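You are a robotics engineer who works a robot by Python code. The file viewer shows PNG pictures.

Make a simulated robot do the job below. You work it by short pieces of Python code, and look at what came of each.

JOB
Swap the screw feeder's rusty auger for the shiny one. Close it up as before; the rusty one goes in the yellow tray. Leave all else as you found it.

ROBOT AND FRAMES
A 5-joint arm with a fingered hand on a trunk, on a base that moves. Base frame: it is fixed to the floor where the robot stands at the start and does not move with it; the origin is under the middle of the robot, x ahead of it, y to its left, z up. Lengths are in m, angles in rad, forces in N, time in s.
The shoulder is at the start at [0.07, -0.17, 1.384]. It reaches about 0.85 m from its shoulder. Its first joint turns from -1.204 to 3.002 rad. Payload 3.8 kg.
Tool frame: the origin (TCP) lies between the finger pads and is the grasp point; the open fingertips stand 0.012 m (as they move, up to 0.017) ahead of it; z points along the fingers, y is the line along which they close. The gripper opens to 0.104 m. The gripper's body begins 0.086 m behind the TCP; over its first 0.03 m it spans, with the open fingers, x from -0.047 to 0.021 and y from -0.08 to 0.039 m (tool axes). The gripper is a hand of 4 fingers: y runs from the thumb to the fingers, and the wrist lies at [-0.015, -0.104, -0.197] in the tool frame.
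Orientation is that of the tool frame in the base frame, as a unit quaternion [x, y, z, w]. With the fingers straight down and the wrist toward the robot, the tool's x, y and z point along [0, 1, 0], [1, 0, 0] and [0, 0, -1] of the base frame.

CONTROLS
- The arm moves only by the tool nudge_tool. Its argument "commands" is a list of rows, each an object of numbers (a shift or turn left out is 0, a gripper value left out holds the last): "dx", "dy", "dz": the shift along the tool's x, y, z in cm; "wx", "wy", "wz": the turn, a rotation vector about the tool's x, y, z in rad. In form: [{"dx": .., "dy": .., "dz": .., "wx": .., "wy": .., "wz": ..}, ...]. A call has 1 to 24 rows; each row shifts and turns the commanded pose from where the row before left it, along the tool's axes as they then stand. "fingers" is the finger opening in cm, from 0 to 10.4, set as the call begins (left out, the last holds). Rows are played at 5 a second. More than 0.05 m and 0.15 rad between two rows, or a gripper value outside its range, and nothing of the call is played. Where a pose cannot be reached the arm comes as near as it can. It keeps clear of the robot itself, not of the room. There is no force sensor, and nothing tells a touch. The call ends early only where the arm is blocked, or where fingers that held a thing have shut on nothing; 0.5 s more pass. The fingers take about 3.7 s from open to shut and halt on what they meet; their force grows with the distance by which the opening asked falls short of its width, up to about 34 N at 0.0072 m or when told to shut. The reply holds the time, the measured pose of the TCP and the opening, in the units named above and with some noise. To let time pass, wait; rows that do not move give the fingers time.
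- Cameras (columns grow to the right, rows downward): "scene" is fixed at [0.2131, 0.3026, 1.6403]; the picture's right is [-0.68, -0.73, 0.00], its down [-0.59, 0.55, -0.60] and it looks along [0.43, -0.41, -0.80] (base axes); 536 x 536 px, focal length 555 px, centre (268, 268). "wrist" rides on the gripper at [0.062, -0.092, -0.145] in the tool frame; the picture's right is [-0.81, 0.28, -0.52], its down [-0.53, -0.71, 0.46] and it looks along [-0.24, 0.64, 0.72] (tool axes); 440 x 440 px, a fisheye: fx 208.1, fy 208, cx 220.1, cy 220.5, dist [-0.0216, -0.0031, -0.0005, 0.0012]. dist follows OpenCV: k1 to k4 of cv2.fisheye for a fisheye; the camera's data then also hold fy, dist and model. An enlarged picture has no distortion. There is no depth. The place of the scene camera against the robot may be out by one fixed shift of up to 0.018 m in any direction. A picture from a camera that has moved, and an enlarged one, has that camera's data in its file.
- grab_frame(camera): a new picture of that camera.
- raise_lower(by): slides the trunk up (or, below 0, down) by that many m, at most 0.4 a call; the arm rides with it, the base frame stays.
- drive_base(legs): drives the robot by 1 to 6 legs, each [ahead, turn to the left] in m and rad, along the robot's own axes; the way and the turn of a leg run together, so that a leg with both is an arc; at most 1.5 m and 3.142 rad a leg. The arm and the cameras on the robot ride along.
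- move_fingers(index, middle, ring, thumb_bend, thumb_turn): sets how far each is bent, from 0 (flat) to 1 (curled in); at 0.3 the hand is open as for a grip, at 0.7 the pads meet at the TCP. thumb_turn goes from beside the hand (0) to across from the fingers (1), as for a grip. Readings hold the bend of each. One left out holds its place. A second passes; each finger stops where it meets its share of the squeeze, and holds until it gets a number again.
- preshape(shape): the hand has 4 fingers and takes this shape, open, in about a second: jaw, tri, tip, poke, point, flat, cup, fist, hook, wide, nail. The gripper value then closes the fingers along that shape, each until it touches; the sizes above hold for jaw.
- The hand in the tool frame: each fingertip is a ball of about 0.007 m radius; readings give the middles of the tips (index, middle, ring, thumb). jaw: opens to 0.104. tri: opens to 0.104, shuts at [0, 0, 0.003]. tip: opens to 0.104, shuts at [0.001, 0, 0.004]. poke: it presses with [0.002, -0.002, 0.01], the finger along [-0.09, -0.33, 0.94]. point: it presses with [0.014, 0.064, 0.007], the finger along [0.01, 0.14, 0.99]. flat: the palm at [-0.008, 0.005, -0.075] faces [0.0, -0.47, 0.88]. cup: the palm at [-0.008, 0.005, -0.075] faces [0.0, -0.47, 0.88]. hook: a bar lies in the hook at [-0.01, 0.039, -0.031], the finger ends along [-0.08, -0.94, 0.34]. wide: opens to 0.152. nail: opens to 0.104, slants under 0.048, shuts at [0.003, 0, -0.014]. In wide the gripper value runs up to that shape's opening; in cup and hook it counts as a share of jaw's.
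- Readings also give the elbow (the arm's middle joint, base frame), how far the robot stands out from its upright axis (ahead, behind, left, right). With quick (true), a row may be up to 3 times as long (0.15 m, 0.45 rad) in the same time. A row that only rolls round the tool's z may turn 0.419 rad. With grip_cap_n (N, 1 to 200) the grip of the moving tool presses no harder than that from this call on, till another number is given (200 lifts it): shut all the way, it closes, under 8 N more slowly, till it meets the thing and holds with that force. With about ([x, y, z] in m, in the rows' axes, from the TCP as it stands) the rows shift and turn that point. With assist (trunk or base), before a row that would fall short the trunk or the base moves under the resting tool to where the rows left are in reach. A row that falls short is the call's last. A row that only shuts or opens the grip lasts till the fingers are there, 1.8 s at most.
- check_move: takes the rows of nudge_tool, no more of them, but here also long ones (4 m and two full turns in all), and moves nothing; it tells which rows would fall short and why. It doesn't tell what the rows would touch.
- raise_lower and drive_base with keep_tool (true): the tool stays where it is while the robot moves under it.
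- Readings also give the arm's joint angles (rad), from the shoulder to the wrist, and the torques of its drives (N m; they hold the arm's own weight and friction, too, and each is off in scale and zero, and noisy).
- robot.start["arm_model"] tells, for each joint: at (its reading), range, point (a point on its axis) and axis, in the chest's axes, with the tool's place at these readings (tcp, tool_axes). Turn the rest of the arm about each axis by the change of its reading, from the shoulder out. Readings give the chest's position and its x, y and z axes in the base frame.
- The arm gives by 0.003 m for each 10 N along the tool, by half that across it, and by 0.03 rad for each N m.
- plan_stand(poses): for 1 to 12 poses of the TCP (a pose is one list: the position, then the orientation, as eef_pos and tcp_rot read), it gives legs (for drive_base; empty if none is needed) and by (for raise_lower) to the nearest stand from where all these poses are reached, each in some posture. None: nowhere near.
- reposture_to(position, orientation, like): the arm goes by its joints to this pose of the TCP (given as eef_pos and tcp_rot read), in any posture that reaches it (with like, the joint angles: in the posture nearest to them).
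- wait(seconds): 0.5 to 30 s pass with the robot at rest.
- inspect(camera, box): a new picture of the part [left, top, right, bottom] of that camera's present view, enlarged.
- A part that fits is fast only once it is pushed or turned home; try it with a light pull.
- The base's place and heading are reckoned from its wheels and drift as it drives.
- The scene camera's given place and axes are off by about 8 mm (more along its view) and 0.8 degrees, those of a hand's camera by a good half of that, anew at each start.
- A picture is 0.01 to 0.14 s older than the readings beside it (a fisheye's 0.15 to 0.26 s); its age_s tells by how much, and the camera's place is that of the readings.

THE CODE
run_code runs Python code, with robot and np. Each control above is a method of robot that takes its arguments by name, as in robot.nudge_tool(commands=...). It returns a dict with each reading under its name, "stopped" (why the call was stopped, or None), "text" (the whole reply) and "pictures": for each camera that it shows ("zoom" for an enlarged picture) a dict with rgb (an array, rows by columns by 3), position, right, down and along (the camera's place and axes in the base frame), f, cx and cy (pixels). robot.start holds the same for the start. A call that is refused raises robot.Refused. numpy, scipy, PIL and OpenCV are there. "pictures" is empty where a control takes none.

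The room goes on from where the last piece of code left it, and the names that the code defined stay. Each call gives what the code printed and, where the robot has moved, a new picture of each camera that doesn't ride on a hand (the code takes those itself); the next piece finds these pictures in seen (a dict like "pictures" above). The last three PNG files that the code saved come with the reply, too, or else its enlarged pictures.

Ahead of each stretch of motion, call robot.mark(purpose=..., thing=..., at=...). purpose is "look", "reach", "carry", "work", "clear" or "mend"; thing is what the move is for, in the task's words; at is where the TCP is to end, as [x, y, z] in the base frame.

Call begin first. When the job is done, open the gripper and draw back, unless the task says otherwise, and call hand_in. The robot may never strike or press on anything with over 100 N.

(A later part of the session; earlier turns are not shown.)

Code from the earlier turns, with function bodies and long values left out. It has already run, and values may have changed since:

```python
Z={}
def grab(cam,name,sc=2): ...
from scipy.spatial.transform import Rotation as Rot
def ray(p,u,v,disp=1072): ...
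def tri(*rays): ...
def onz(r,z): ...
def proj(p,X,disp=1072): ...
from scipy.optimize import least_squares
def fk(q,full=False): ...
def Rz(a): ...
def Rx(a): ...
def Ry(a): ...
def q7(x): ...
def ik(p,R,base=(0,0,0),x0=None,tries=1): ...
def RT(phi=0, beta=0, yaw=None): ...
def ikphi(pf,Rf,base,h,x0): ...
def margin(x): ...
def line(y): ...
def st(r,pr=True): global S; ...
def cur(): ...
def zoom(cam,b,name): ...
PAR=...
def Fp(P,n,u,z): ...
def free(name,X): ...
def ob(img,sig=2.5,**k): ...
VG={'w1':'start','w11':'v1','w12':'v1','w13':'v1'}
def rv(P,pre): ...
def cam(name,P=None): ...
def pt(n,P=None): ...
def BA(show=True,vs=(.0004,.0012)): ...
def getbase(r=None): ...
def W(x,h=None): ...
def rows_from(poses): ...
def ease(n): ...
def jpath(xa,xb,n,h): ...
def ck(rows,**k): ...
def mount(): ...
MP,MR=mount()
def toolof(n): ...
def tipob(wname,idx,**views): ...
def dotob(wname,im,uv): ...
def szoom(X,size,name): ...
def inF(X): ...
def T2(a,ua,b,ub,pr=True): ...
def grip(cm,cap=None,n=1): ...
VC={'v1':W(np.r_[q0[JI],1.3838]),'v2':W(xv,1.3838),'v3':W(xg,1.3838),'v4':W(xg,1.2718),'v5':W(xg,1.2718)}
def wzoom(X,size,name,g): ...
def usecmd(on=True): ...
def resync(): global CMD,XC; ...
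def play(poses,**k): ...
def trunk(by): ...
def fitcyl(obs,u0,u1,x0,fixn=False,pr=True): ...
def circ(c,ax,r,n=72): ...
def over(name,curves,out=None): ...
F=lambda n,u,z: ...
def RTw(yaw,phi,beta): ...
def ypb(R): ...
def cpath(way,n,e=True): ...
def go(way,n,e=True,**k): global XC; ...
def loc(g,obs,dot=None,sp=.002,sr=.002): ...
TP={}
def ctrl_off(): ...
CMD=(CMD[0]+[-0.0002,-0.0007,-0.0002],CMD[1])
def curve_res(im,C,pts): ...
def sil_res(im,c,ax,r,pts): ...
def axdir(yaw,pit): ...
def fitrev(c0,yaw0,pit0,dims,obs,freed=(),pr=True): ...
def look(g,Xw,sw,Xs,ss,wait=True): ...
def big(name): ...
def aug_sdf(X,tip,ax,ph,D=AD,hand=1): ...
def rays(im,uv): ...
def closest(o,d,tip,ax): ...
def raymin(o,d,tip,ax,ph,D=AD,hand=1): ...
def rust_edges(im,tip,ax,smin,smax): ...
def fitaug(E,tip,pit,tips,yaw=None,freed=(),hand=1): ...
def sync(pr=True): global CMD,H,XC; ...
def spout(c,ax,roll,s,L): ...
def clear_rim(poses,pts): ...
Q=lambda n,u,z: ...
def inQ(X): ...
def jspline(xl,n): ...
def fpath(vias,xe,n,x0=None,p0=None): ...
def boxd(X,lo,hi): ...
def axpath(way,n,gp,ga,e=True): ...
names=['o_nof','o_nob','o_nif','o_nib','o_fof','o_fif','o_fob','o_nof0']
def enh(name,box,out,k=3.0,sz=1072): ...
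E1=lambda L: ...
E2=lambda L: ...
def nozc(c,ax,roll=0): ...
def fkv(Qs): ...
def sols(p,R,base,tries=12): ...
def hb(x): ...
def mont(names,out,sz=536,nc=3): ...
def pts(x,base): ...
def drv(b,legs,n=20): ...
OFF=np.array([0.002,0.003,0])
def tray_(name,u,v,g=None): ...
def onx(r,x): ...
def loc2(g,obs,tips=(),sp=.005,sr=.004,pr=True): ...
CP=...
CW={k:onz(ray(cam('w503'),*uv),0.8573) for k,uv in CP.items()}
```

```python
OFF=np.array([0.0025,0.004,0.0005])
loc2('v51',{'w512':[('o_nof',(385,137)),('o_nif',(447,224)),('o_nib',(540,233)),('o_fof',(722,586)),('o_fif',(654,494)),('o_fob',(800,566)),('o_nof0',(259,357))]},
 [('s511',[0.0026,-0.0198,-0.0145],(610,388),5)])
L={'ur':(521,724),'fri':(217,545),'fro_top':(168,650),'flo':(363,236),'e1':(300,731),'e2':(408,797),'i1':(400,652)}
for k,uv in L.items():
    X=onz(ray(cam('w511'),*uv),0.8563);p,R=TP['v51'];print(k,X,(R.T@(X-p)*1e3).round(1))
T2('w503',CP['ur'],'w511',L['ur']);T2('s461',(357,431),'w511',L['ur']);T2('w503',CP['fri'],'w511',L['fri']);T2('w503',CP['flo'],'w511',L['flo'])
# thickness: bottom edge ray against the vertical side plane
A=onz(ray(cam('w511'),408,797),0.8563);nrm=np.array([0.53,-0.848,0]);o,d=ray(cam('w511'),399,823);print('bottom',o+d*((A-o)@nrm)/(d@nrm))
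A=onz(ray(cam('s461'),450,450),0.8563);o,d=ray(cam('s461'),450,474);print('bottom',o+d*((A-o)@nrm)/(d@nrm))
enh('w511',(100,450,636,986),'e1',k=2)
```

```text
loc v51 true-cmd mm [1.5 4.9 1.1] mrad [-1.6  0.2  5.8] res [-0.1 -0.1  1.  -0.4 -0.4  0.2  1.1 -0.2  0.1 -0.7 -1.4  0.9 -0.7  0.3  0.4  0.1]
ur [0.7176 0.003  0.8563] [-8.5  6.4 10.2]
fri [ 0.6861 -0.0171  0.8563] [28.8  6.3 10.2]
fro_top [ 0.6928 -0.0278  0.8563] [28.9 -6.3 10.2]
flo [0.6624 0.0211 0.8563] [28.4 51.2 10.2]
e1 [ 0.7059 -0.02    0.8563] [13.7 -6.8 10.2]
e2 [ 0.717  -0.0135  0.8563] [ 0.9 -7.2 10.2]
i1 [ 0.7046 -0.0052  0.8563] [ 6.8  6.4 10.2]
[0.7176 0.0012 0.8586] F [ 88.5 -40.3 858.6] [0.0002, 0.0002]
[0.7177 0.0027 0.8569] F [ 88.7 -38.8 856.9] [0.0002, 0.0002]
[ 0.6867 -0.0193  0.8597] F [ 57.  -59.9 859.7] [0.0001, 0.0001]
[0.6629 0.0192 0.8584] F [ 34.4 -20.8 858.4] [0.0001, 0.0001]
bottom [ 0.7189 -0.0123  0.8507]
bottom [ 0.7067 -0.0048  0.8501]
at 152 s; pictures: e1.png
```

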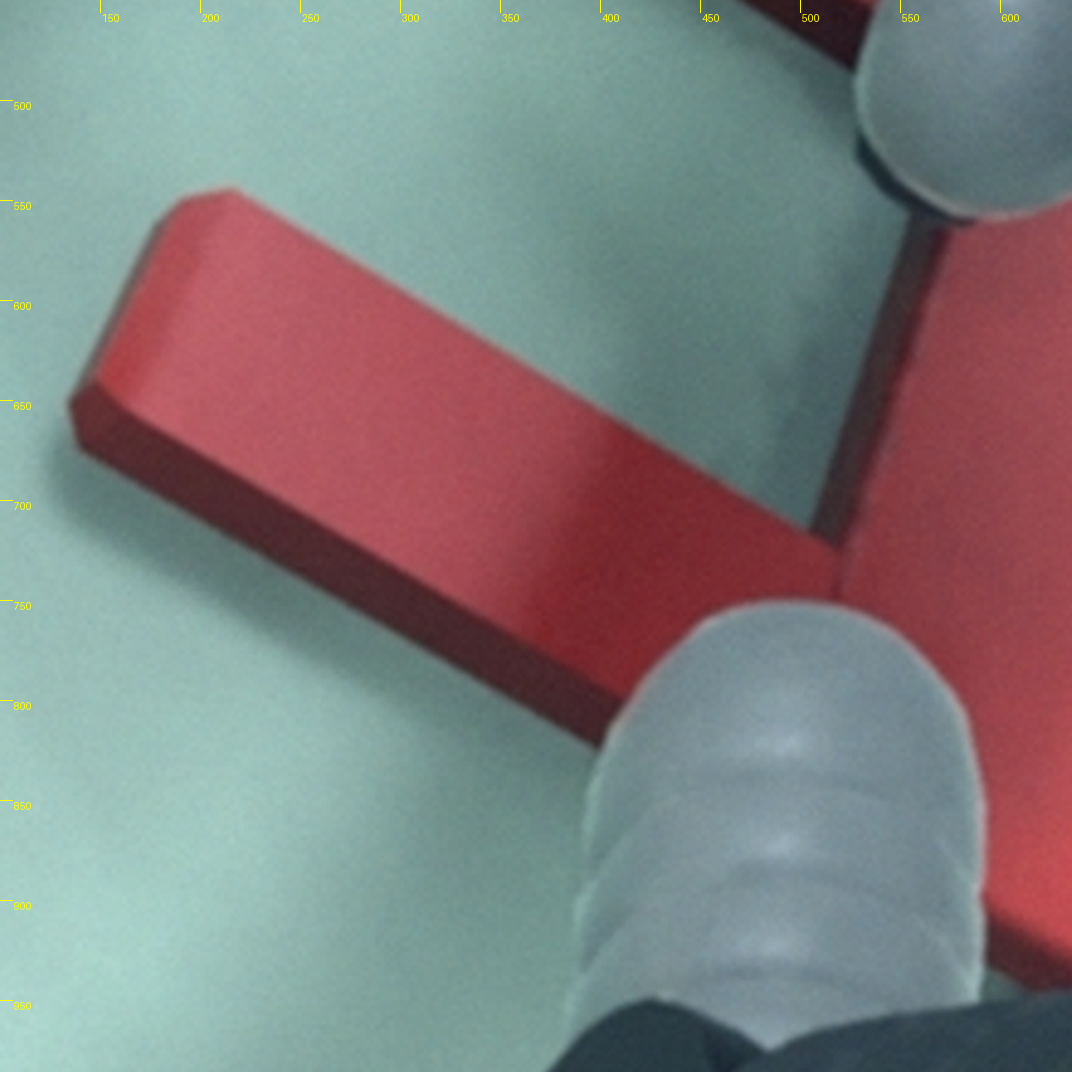

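```python
trunk(-0.0195);print(S['fingertips']);sync()
look(52,np.array([0.70,0.005,0.865]),110,np.array([0.71,0.0,0.88]),90);print(S['joint torques'],S['eef_pos'],CMD[0])
```

```text
t 152.6 stop None p [0.7112, -0.0113, 0.8479] q [-0.276, 0.961, 0.0, -0.001] gap 0.0235 
  j [-1.004, 1.868, 0.0, 1.262, 0.0, 0.871, 1.023] tq [6.78, 7.05, 0.42, -1.75, -0.1, 0.17, 0.05] 
  base [0.0914, -0.1368, 1.126] chest [0.0905, -0.1389, 1.2179] bend [0.71, 0.93, 0.95, 0.5, 1.0]
  H 1.2172 [-0.67, 0.27] err mm [-1.1  0.6  2. ] mrad [-1.   0.3 -0.6]
[[0.0016, 0.0185, -0.0135], [-0.0094, -0.0035, -0.0465], [-0.0254, -0.0071, -0.0558], [0.0026, -0.0198, -0.0145]]
sync dp [-0.   0.   0.1] dr [-0.2 -0.   0. ] H model 1.2158 H 1.2172 chest 1.2179 [-0.67, 0.27] res 0.0006
gap 0.0235 [[0.0016, 0.0185, -0.0135], [-0.0094, -0.0035, -0.0465], [-0.0254, -0.0071, -0.0558], [0.0026, -0.0198, -0.0145]]
[6.69, 6.84, 0.13, -2.43, -0.16, 0.32, 0.16] [0.7114, -0.0115, 0.8476] [ 0.7123 -0.0118  0.846 ]
at 153 s; pictures: scene, w521.png, s521.png
```

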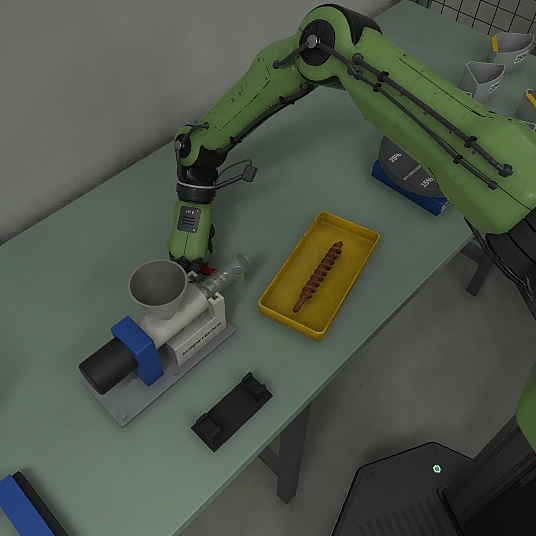

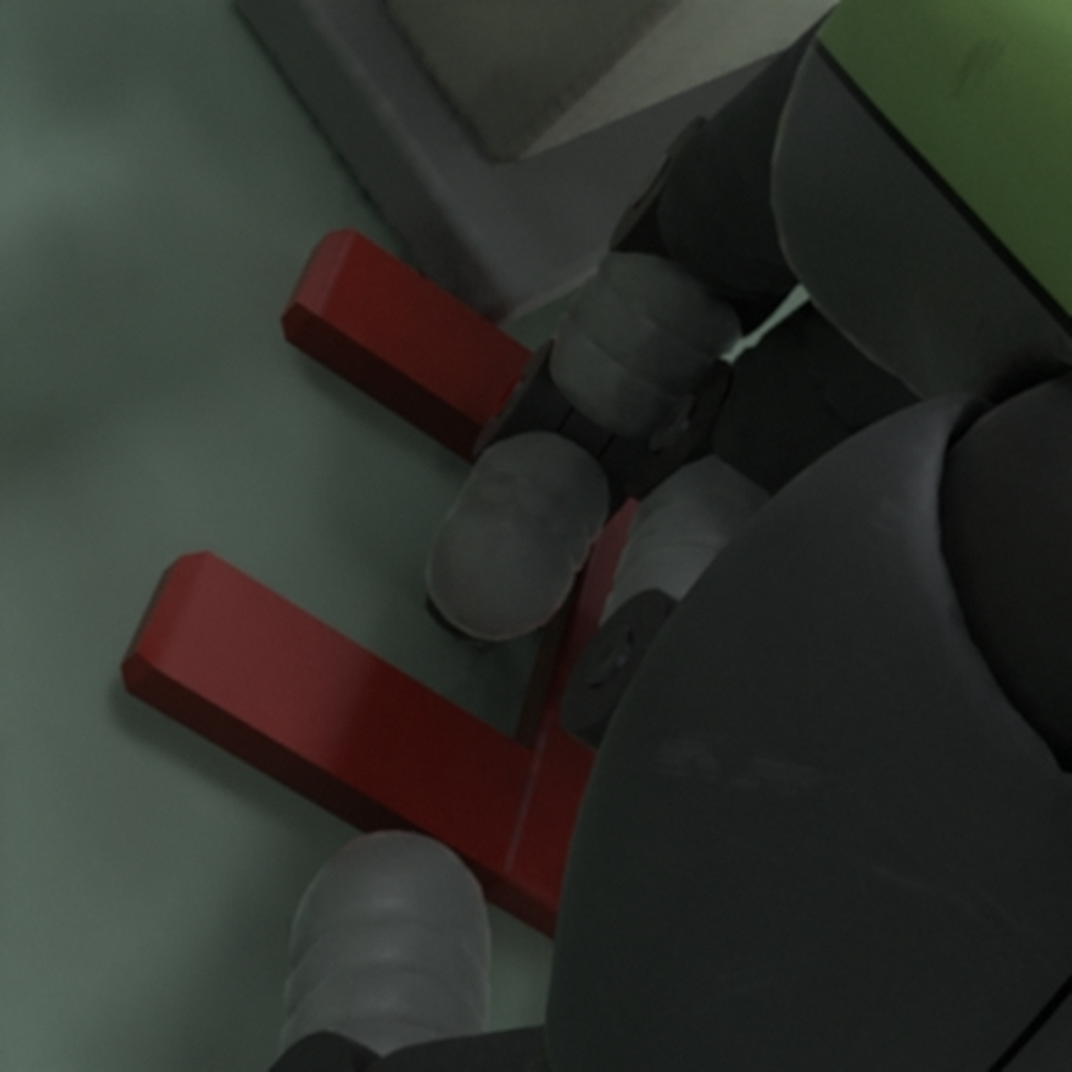

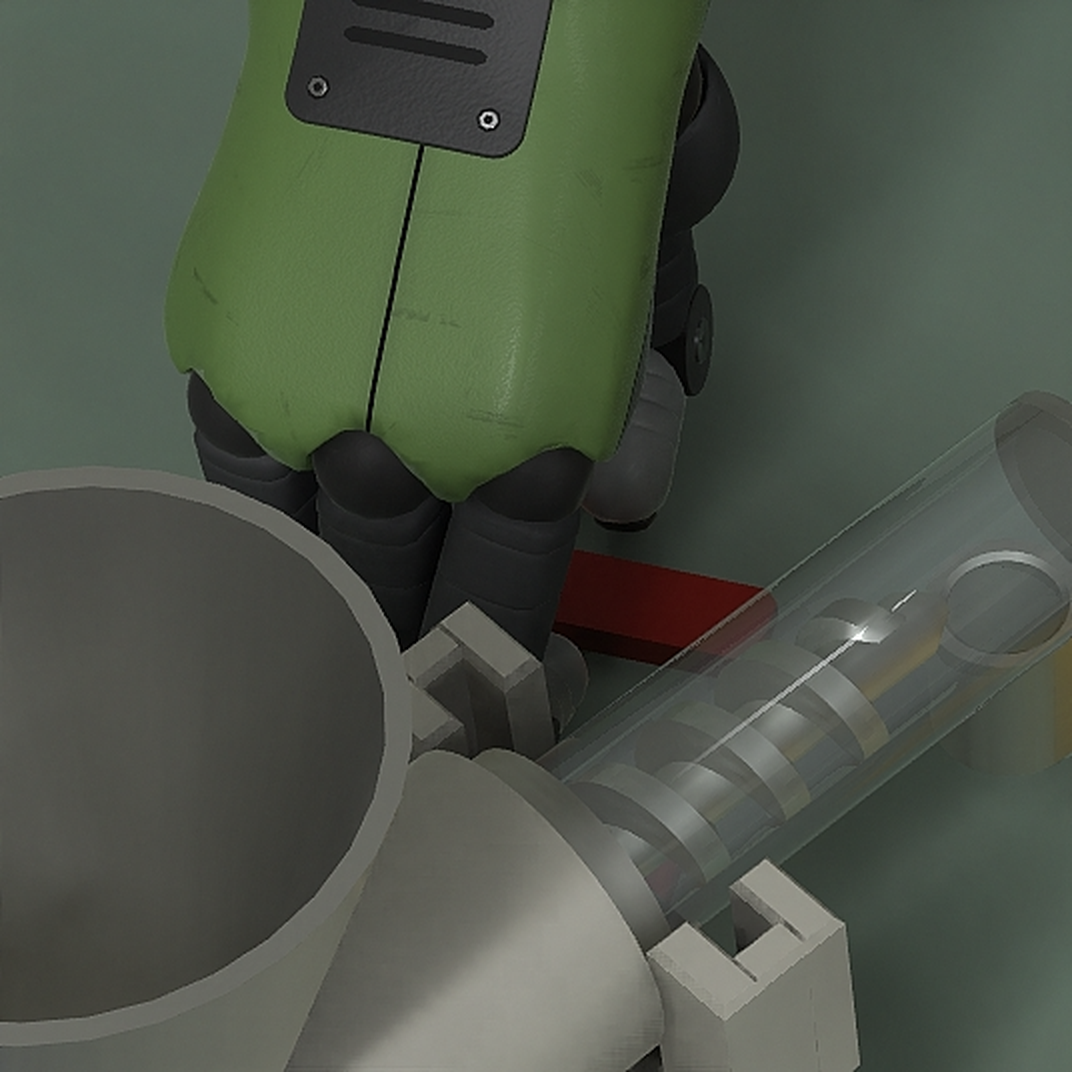

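```python
trunk(-0.002);print(S['fingertips'])
look(53,np.array([0.70,0.005,0.865]),110,np.array([0.71,0.0,0.88]),90);print(S['joint torques'],S['eef_pos'],CMD[0])
```

```text
t 153.6 stop None p [0.7133, -0.0115, 0.8439] q [-0.276, 0.961, 0.001, -0.001] gap 0.0236 
  j [-1.004, 1.868, 0.0, 1.26, 0.0, 0.874, 1.023] tq [7.58, 6.67, 0.17, -2.06, -0.11, 0.02, 0.08] 
  base [0.0913, -0.1368, 1.126] chest [0.09, -0.1378, 1.2154] bend [0.71, 0.93, 0.95, 0.5, 1.0]
  H 1.2152 [-0.668, 0.272] err mm [ 1.   0.3 -0.1] mrad [ 1.1  0.9 -0.6]
[[0.0016, 0.0185, -0.0135], [-0.0094, -0.0035, -0.0465], [-0.0254, -0.0071, -0.0558], [0.0026, -0.0198, -0.0145]]
gap 0.0236 [[0.0016, 0.0185, -0.0135], [-0.0094, -0.0035, -0.0465], [-0.0254, -0.0071, -0.0558], [0.0026, -0.0198, -0.0145]]
[6.94, 6.46, 0.43, -1.95, -0.13, 0.18, 0.1] [0.7133, -0.0116, 0.8439] [ 0.7123 -0.0118  0.844 ]
at 154 s; pictures: scene, w531.png, s531.png
```

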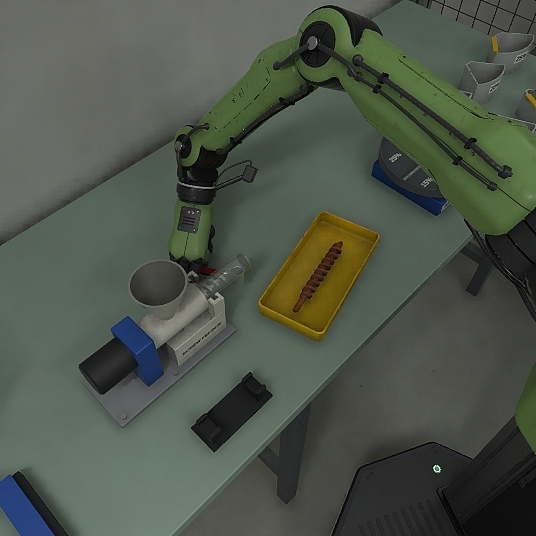

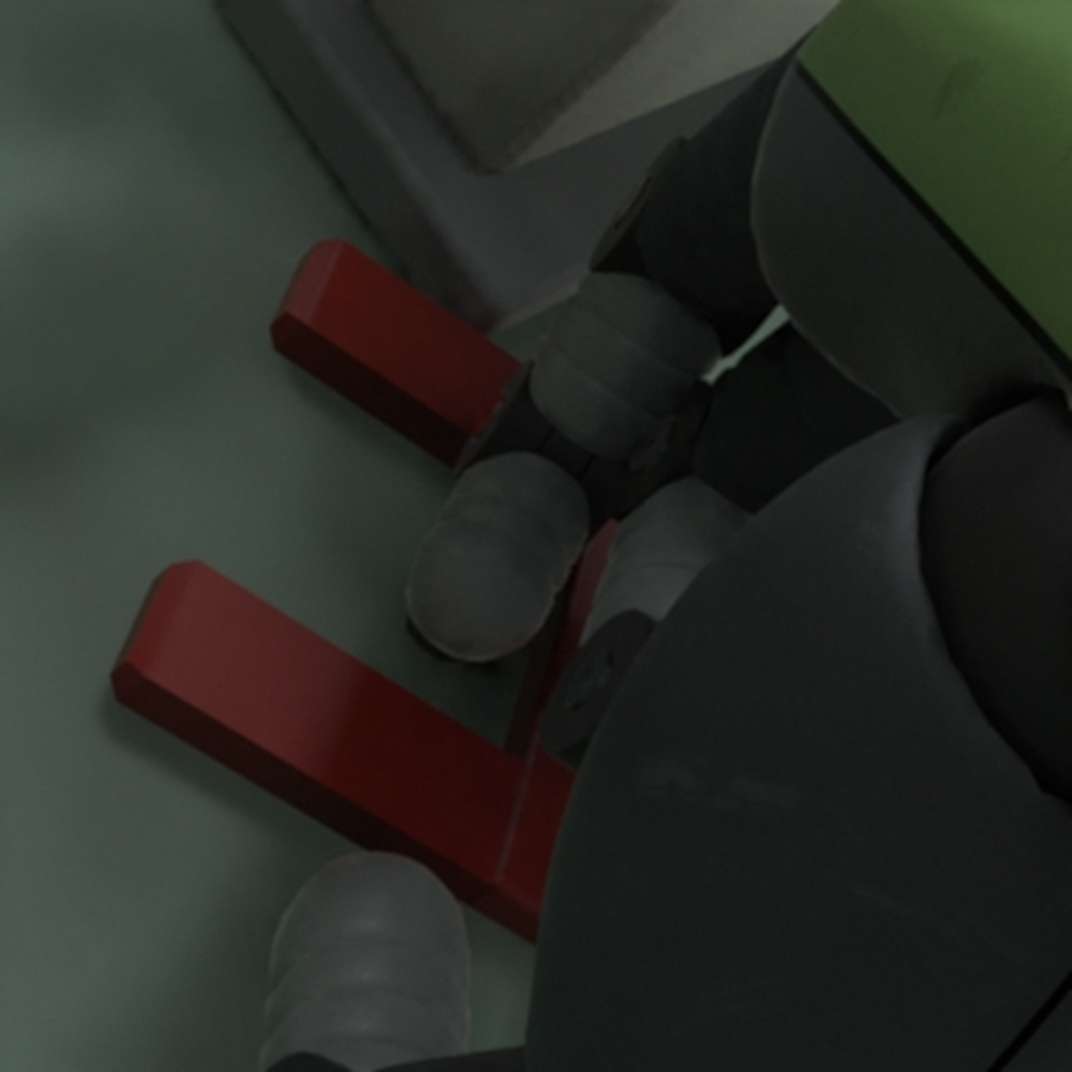

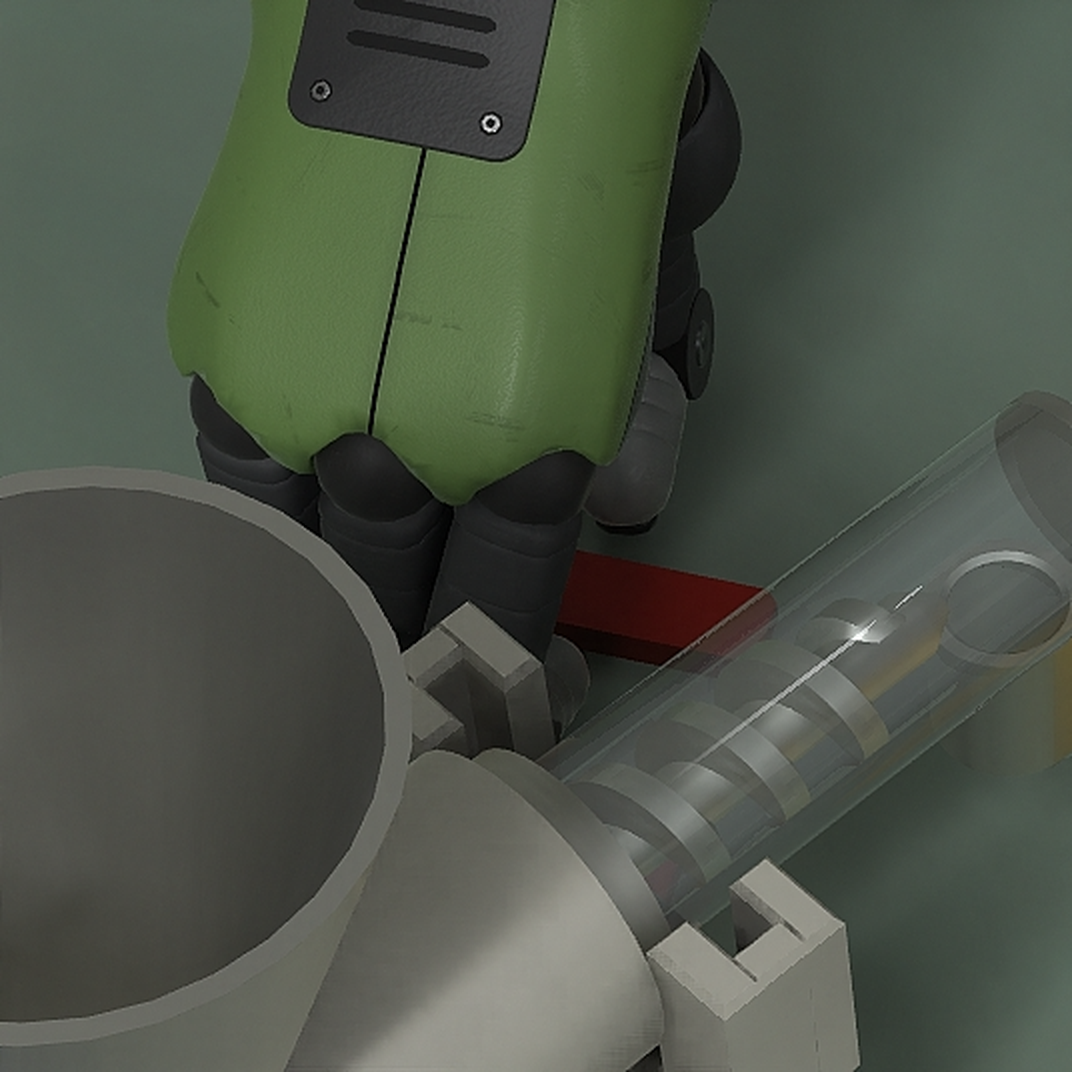

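```python
trunk(-0.001);print(S['fingertips'])
grip(0,5)
look(54,np.array([0.70,0.005,0.865]),110,np.array([0.71,0.0,0.88]),90);print(S['joint torques'],S['eef_pos'],CMD[0])
```

```text
t 154.8 stop None p [0.7125, -0.0127, 0.8444] q [-0.276, 0.961, 0.001, -0.001] gap 0.0223 
  j [-1.004, 1.866, 0.0, 1.26, 0.0, 0.871, 1.021] tq [6.77, 7.44, 0.29, -1.8, -0.08, 0.2, 0.16] 
  base [0.0913, -0.1368, 1.126] chest [0.0902, -0.1377, 1.2156] bend [0.72, 0.93, 0.95, 0.5, 1.0]
  H 1.2142 [-0.667, 0.273] err mm [ 0.2 -0.9  1.4] mrad [ 1.1  0.9 -0.6]
[[0.0011, 0.0184, -0.0141], [-0.0094, -0.0035, -0.0465], [-0.0254, -0.0071, -0.0558], [0.0026, -0.0198, -0.0145]]
t 156.1 stop None p [0.7128, -0.0122, 0.8434] q [-0.276, 0.961, 0.002, -0.002] gap 0.009 
  j [-1.004, 1.868, 0.0, 1.257, 0.0, 0.876, 1.023] tq [7.06, 7.42, 0.39, -2.4, -0.1, 0.35, 0.14] 
  base [0.0914, -0.1368, 1.126] chest [0.0899, -0.1394, 1.2126] bend [0.74, 0.95, 0.98, 0.5, 1.0]
  tips [[0.0035, 0.0108, -0.0137], [-0.0091, -0.0043, -0.0508], [-0.0259, -0.0063, -0.0592], [0.0031, -0.014, -0.016]]
  err mm [ 0.5 -0.4  0.4] mrad [ 2.5  3.3 -0.6]
gap 0.0084 [[0.0033, 0.0103, -0.0135], [-0.0097, -0.004, -0.0564], [-0.0246, -0.0053, -0.0624], [0.0023, -0.014, -0.0149]]
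[6.62, 6.8, 0.27, -1.81, -0.15, 0.2, 0.09] [0.7128, -0.0122, 0.8436] [ 0.7123 -0.0118  0.843 ]
at 157 s; pictures: scene, w541.png, s541.png
```

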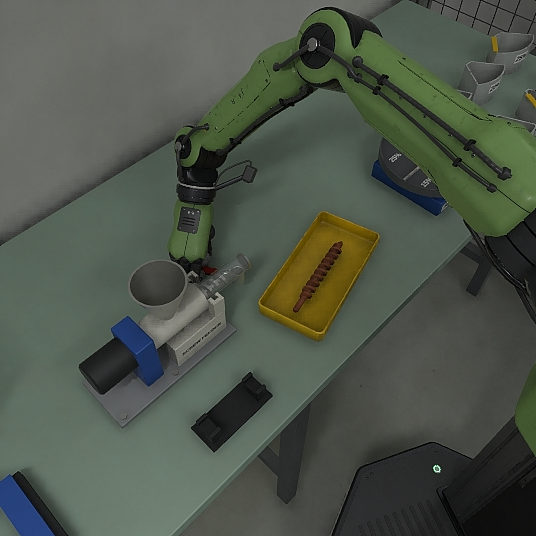

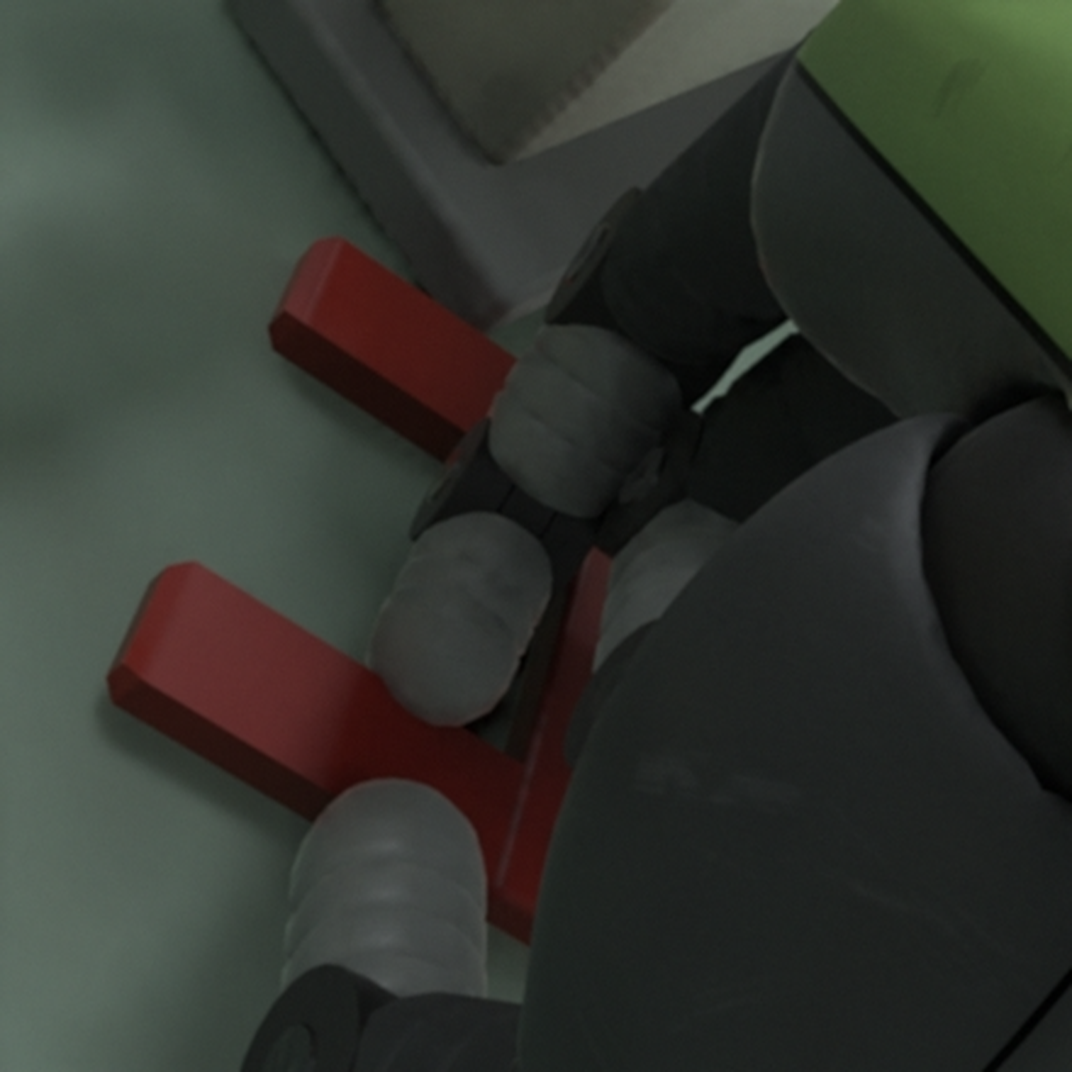

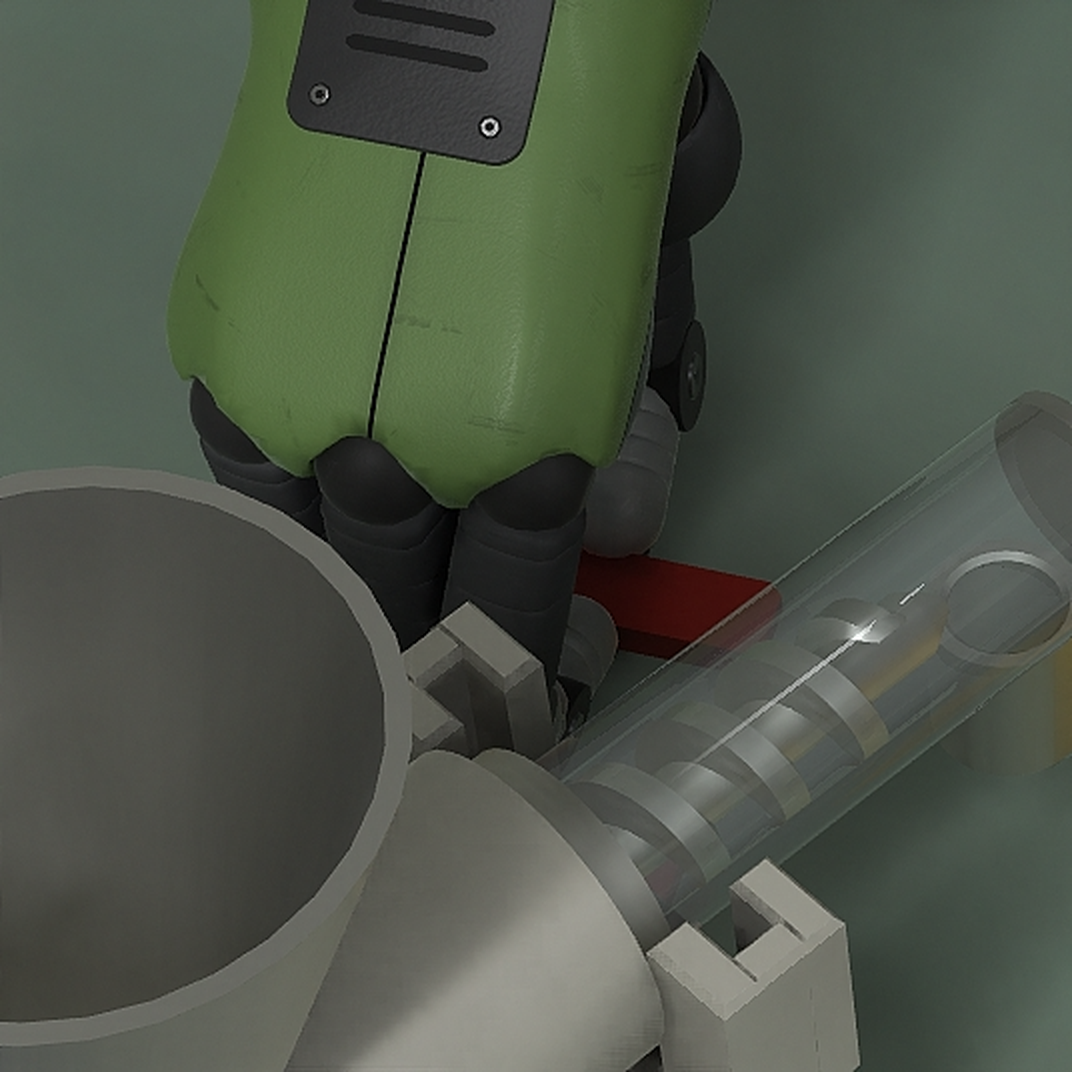

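```python
robot.mark(purpose='carry',thing='red clip',at=[float(v) for v in F(0.022,0.02,0.972)-OFF])
w=robot.grab_frame(camera='wrist')['pictures']['wrist'];u_,v_=proj(w,CMD[0]+CMD[1]@[0.01,0.015,-0.012],440)[0];WB=[int(u_-45),int(v_-45),int(u_-45)+90,int(v_-45)+90]
def wb(name,g): zoom('wrist',WB,name);VG[name]=g;VC[g]=(CMD[0].copy(),CMD[1].copy())
wb('w542','v54')
trunk(0.012);print(S['fingertips'])
wb('w551','v55');szoom(np.array([0.71,0.0,0.88]),90,'s551')
```

```text
t 157.5 stop None p [0.713, -0.0128, 0.8545] q [-0.276, 0.961, 0.002, -0.002] gap 0.008 
  j [-1.004, 1.866, 0.0, 1.26, 0.0, 0.874, 1.023] tq [7.05, 7.22, 0.29, -2.39, -0.12, 0.42, 0.18] 
  base [0.0913, -0.1368, 1.126] chest [0.091, -0.137, 1.2261] bend [0.74, 1.0, 1.0, 0.5, 1.0]
  H 1.2262 [-0.679, 0.261] err mm [ 0.7 -1.  -0.5] mrad [ 2.5  3.3 -0.6]
[[0.0033, 0.0103, -0.0135], [-0.0088, -0.0026, -0.0566], [-0.0242, -0.0052, -0.0644], [0.0027, -0.012, -0.0144]]
at 157 s; pictures: scene, w542.png, w551.png, s551.png
```

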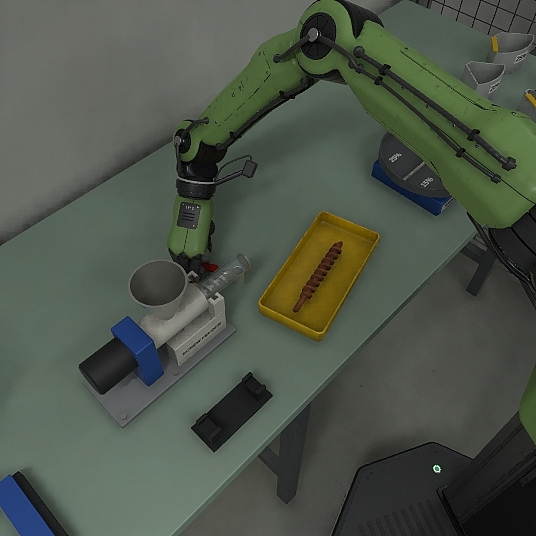

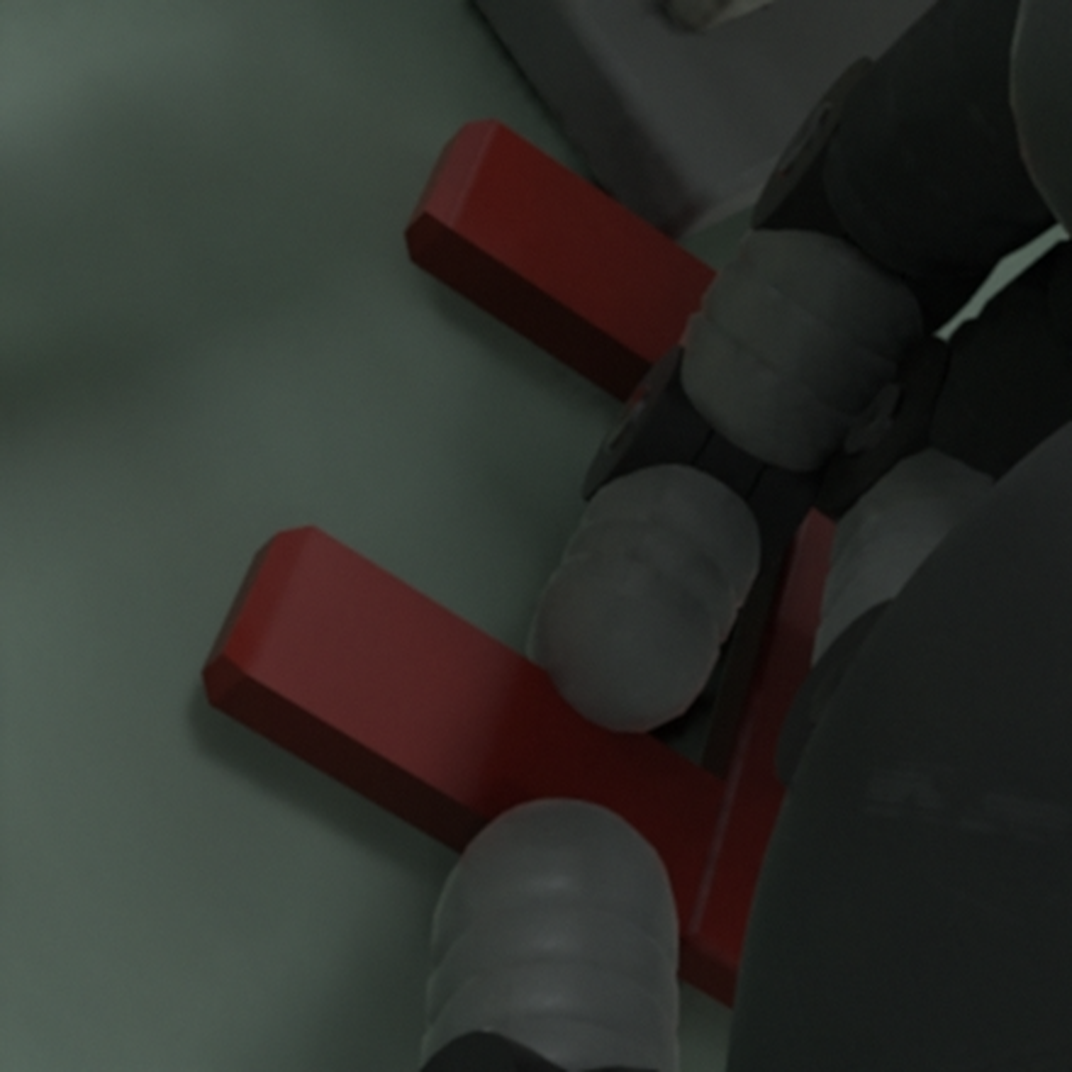

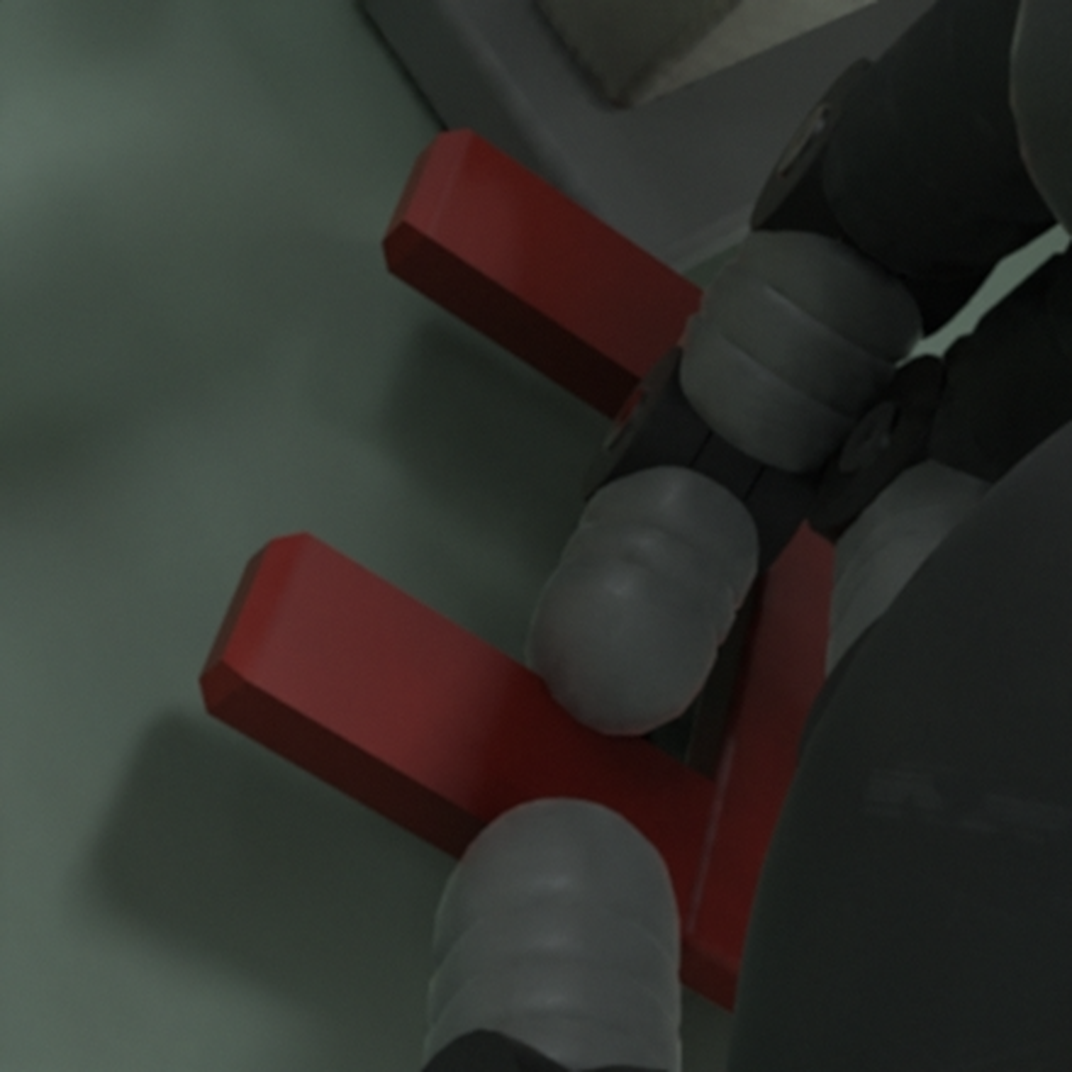

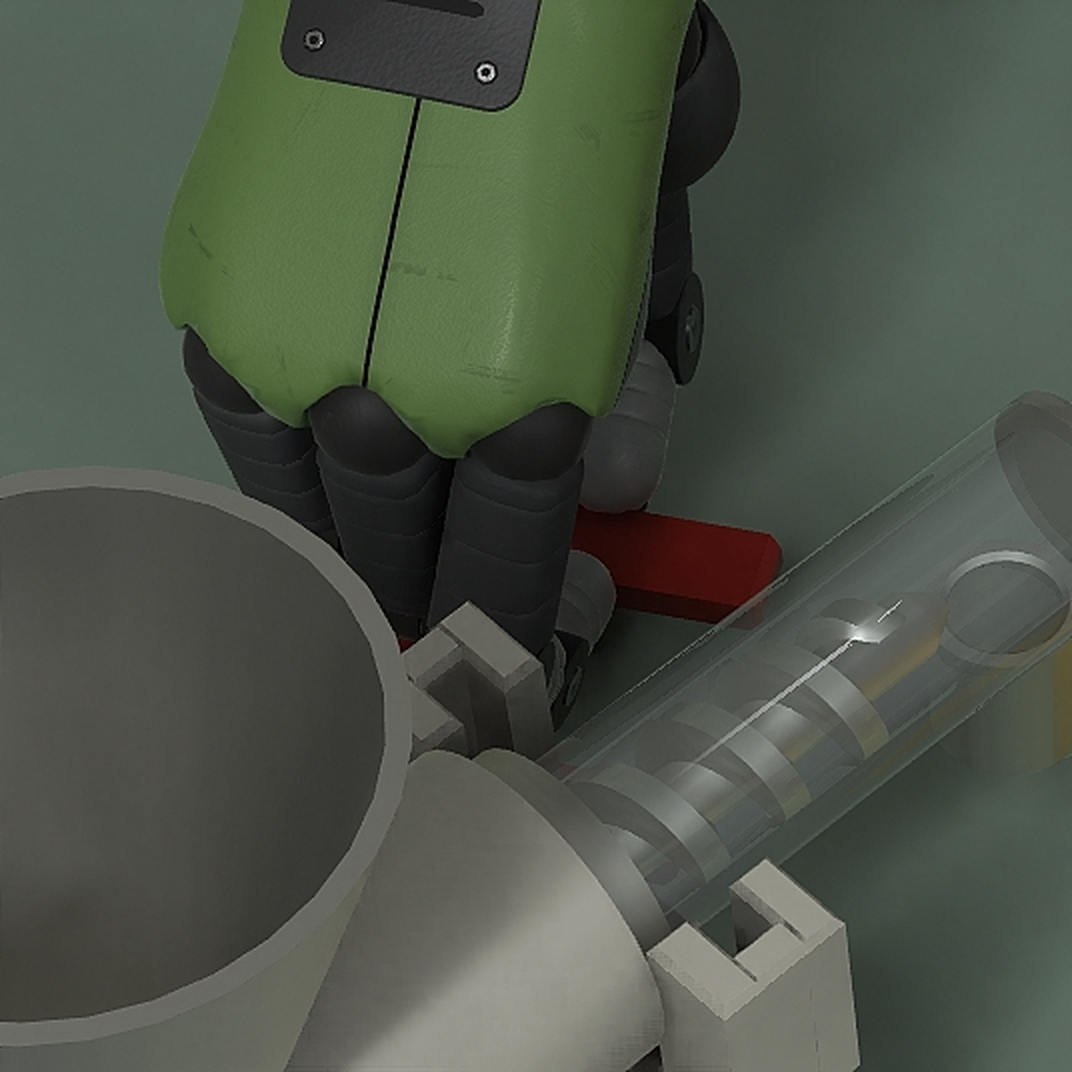

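```python
st(robot.wait(seconds=0.5),False);wb('w552','v55');print(S['finger_gap'],S['fingertips'])
st(robot.wait(seconds=1.5),False);wb('w553','v55');print(S['finger_gap'],S['fingertips']);szoom(np.array([0.71,0.0,0.88]),90,'s553')
```

```text
0.008 [[0.0033, 0.0103, -0.0135], [-0.0088, -0.0026, -0.0566], [-0.0242, -0.0052, -0.0644], [0.0027, -0.012, -0.0144]]
0.008 [[0.0033, 0.0103, -0.0135], [-0.0088, -0.0026, -0.0566], [-0.0242, -0.0052, -0.0644], [0.0027, -0.012, -0.0144]]
at 159 s; pictures: scene, w552.png, w553.png, s553.png
```

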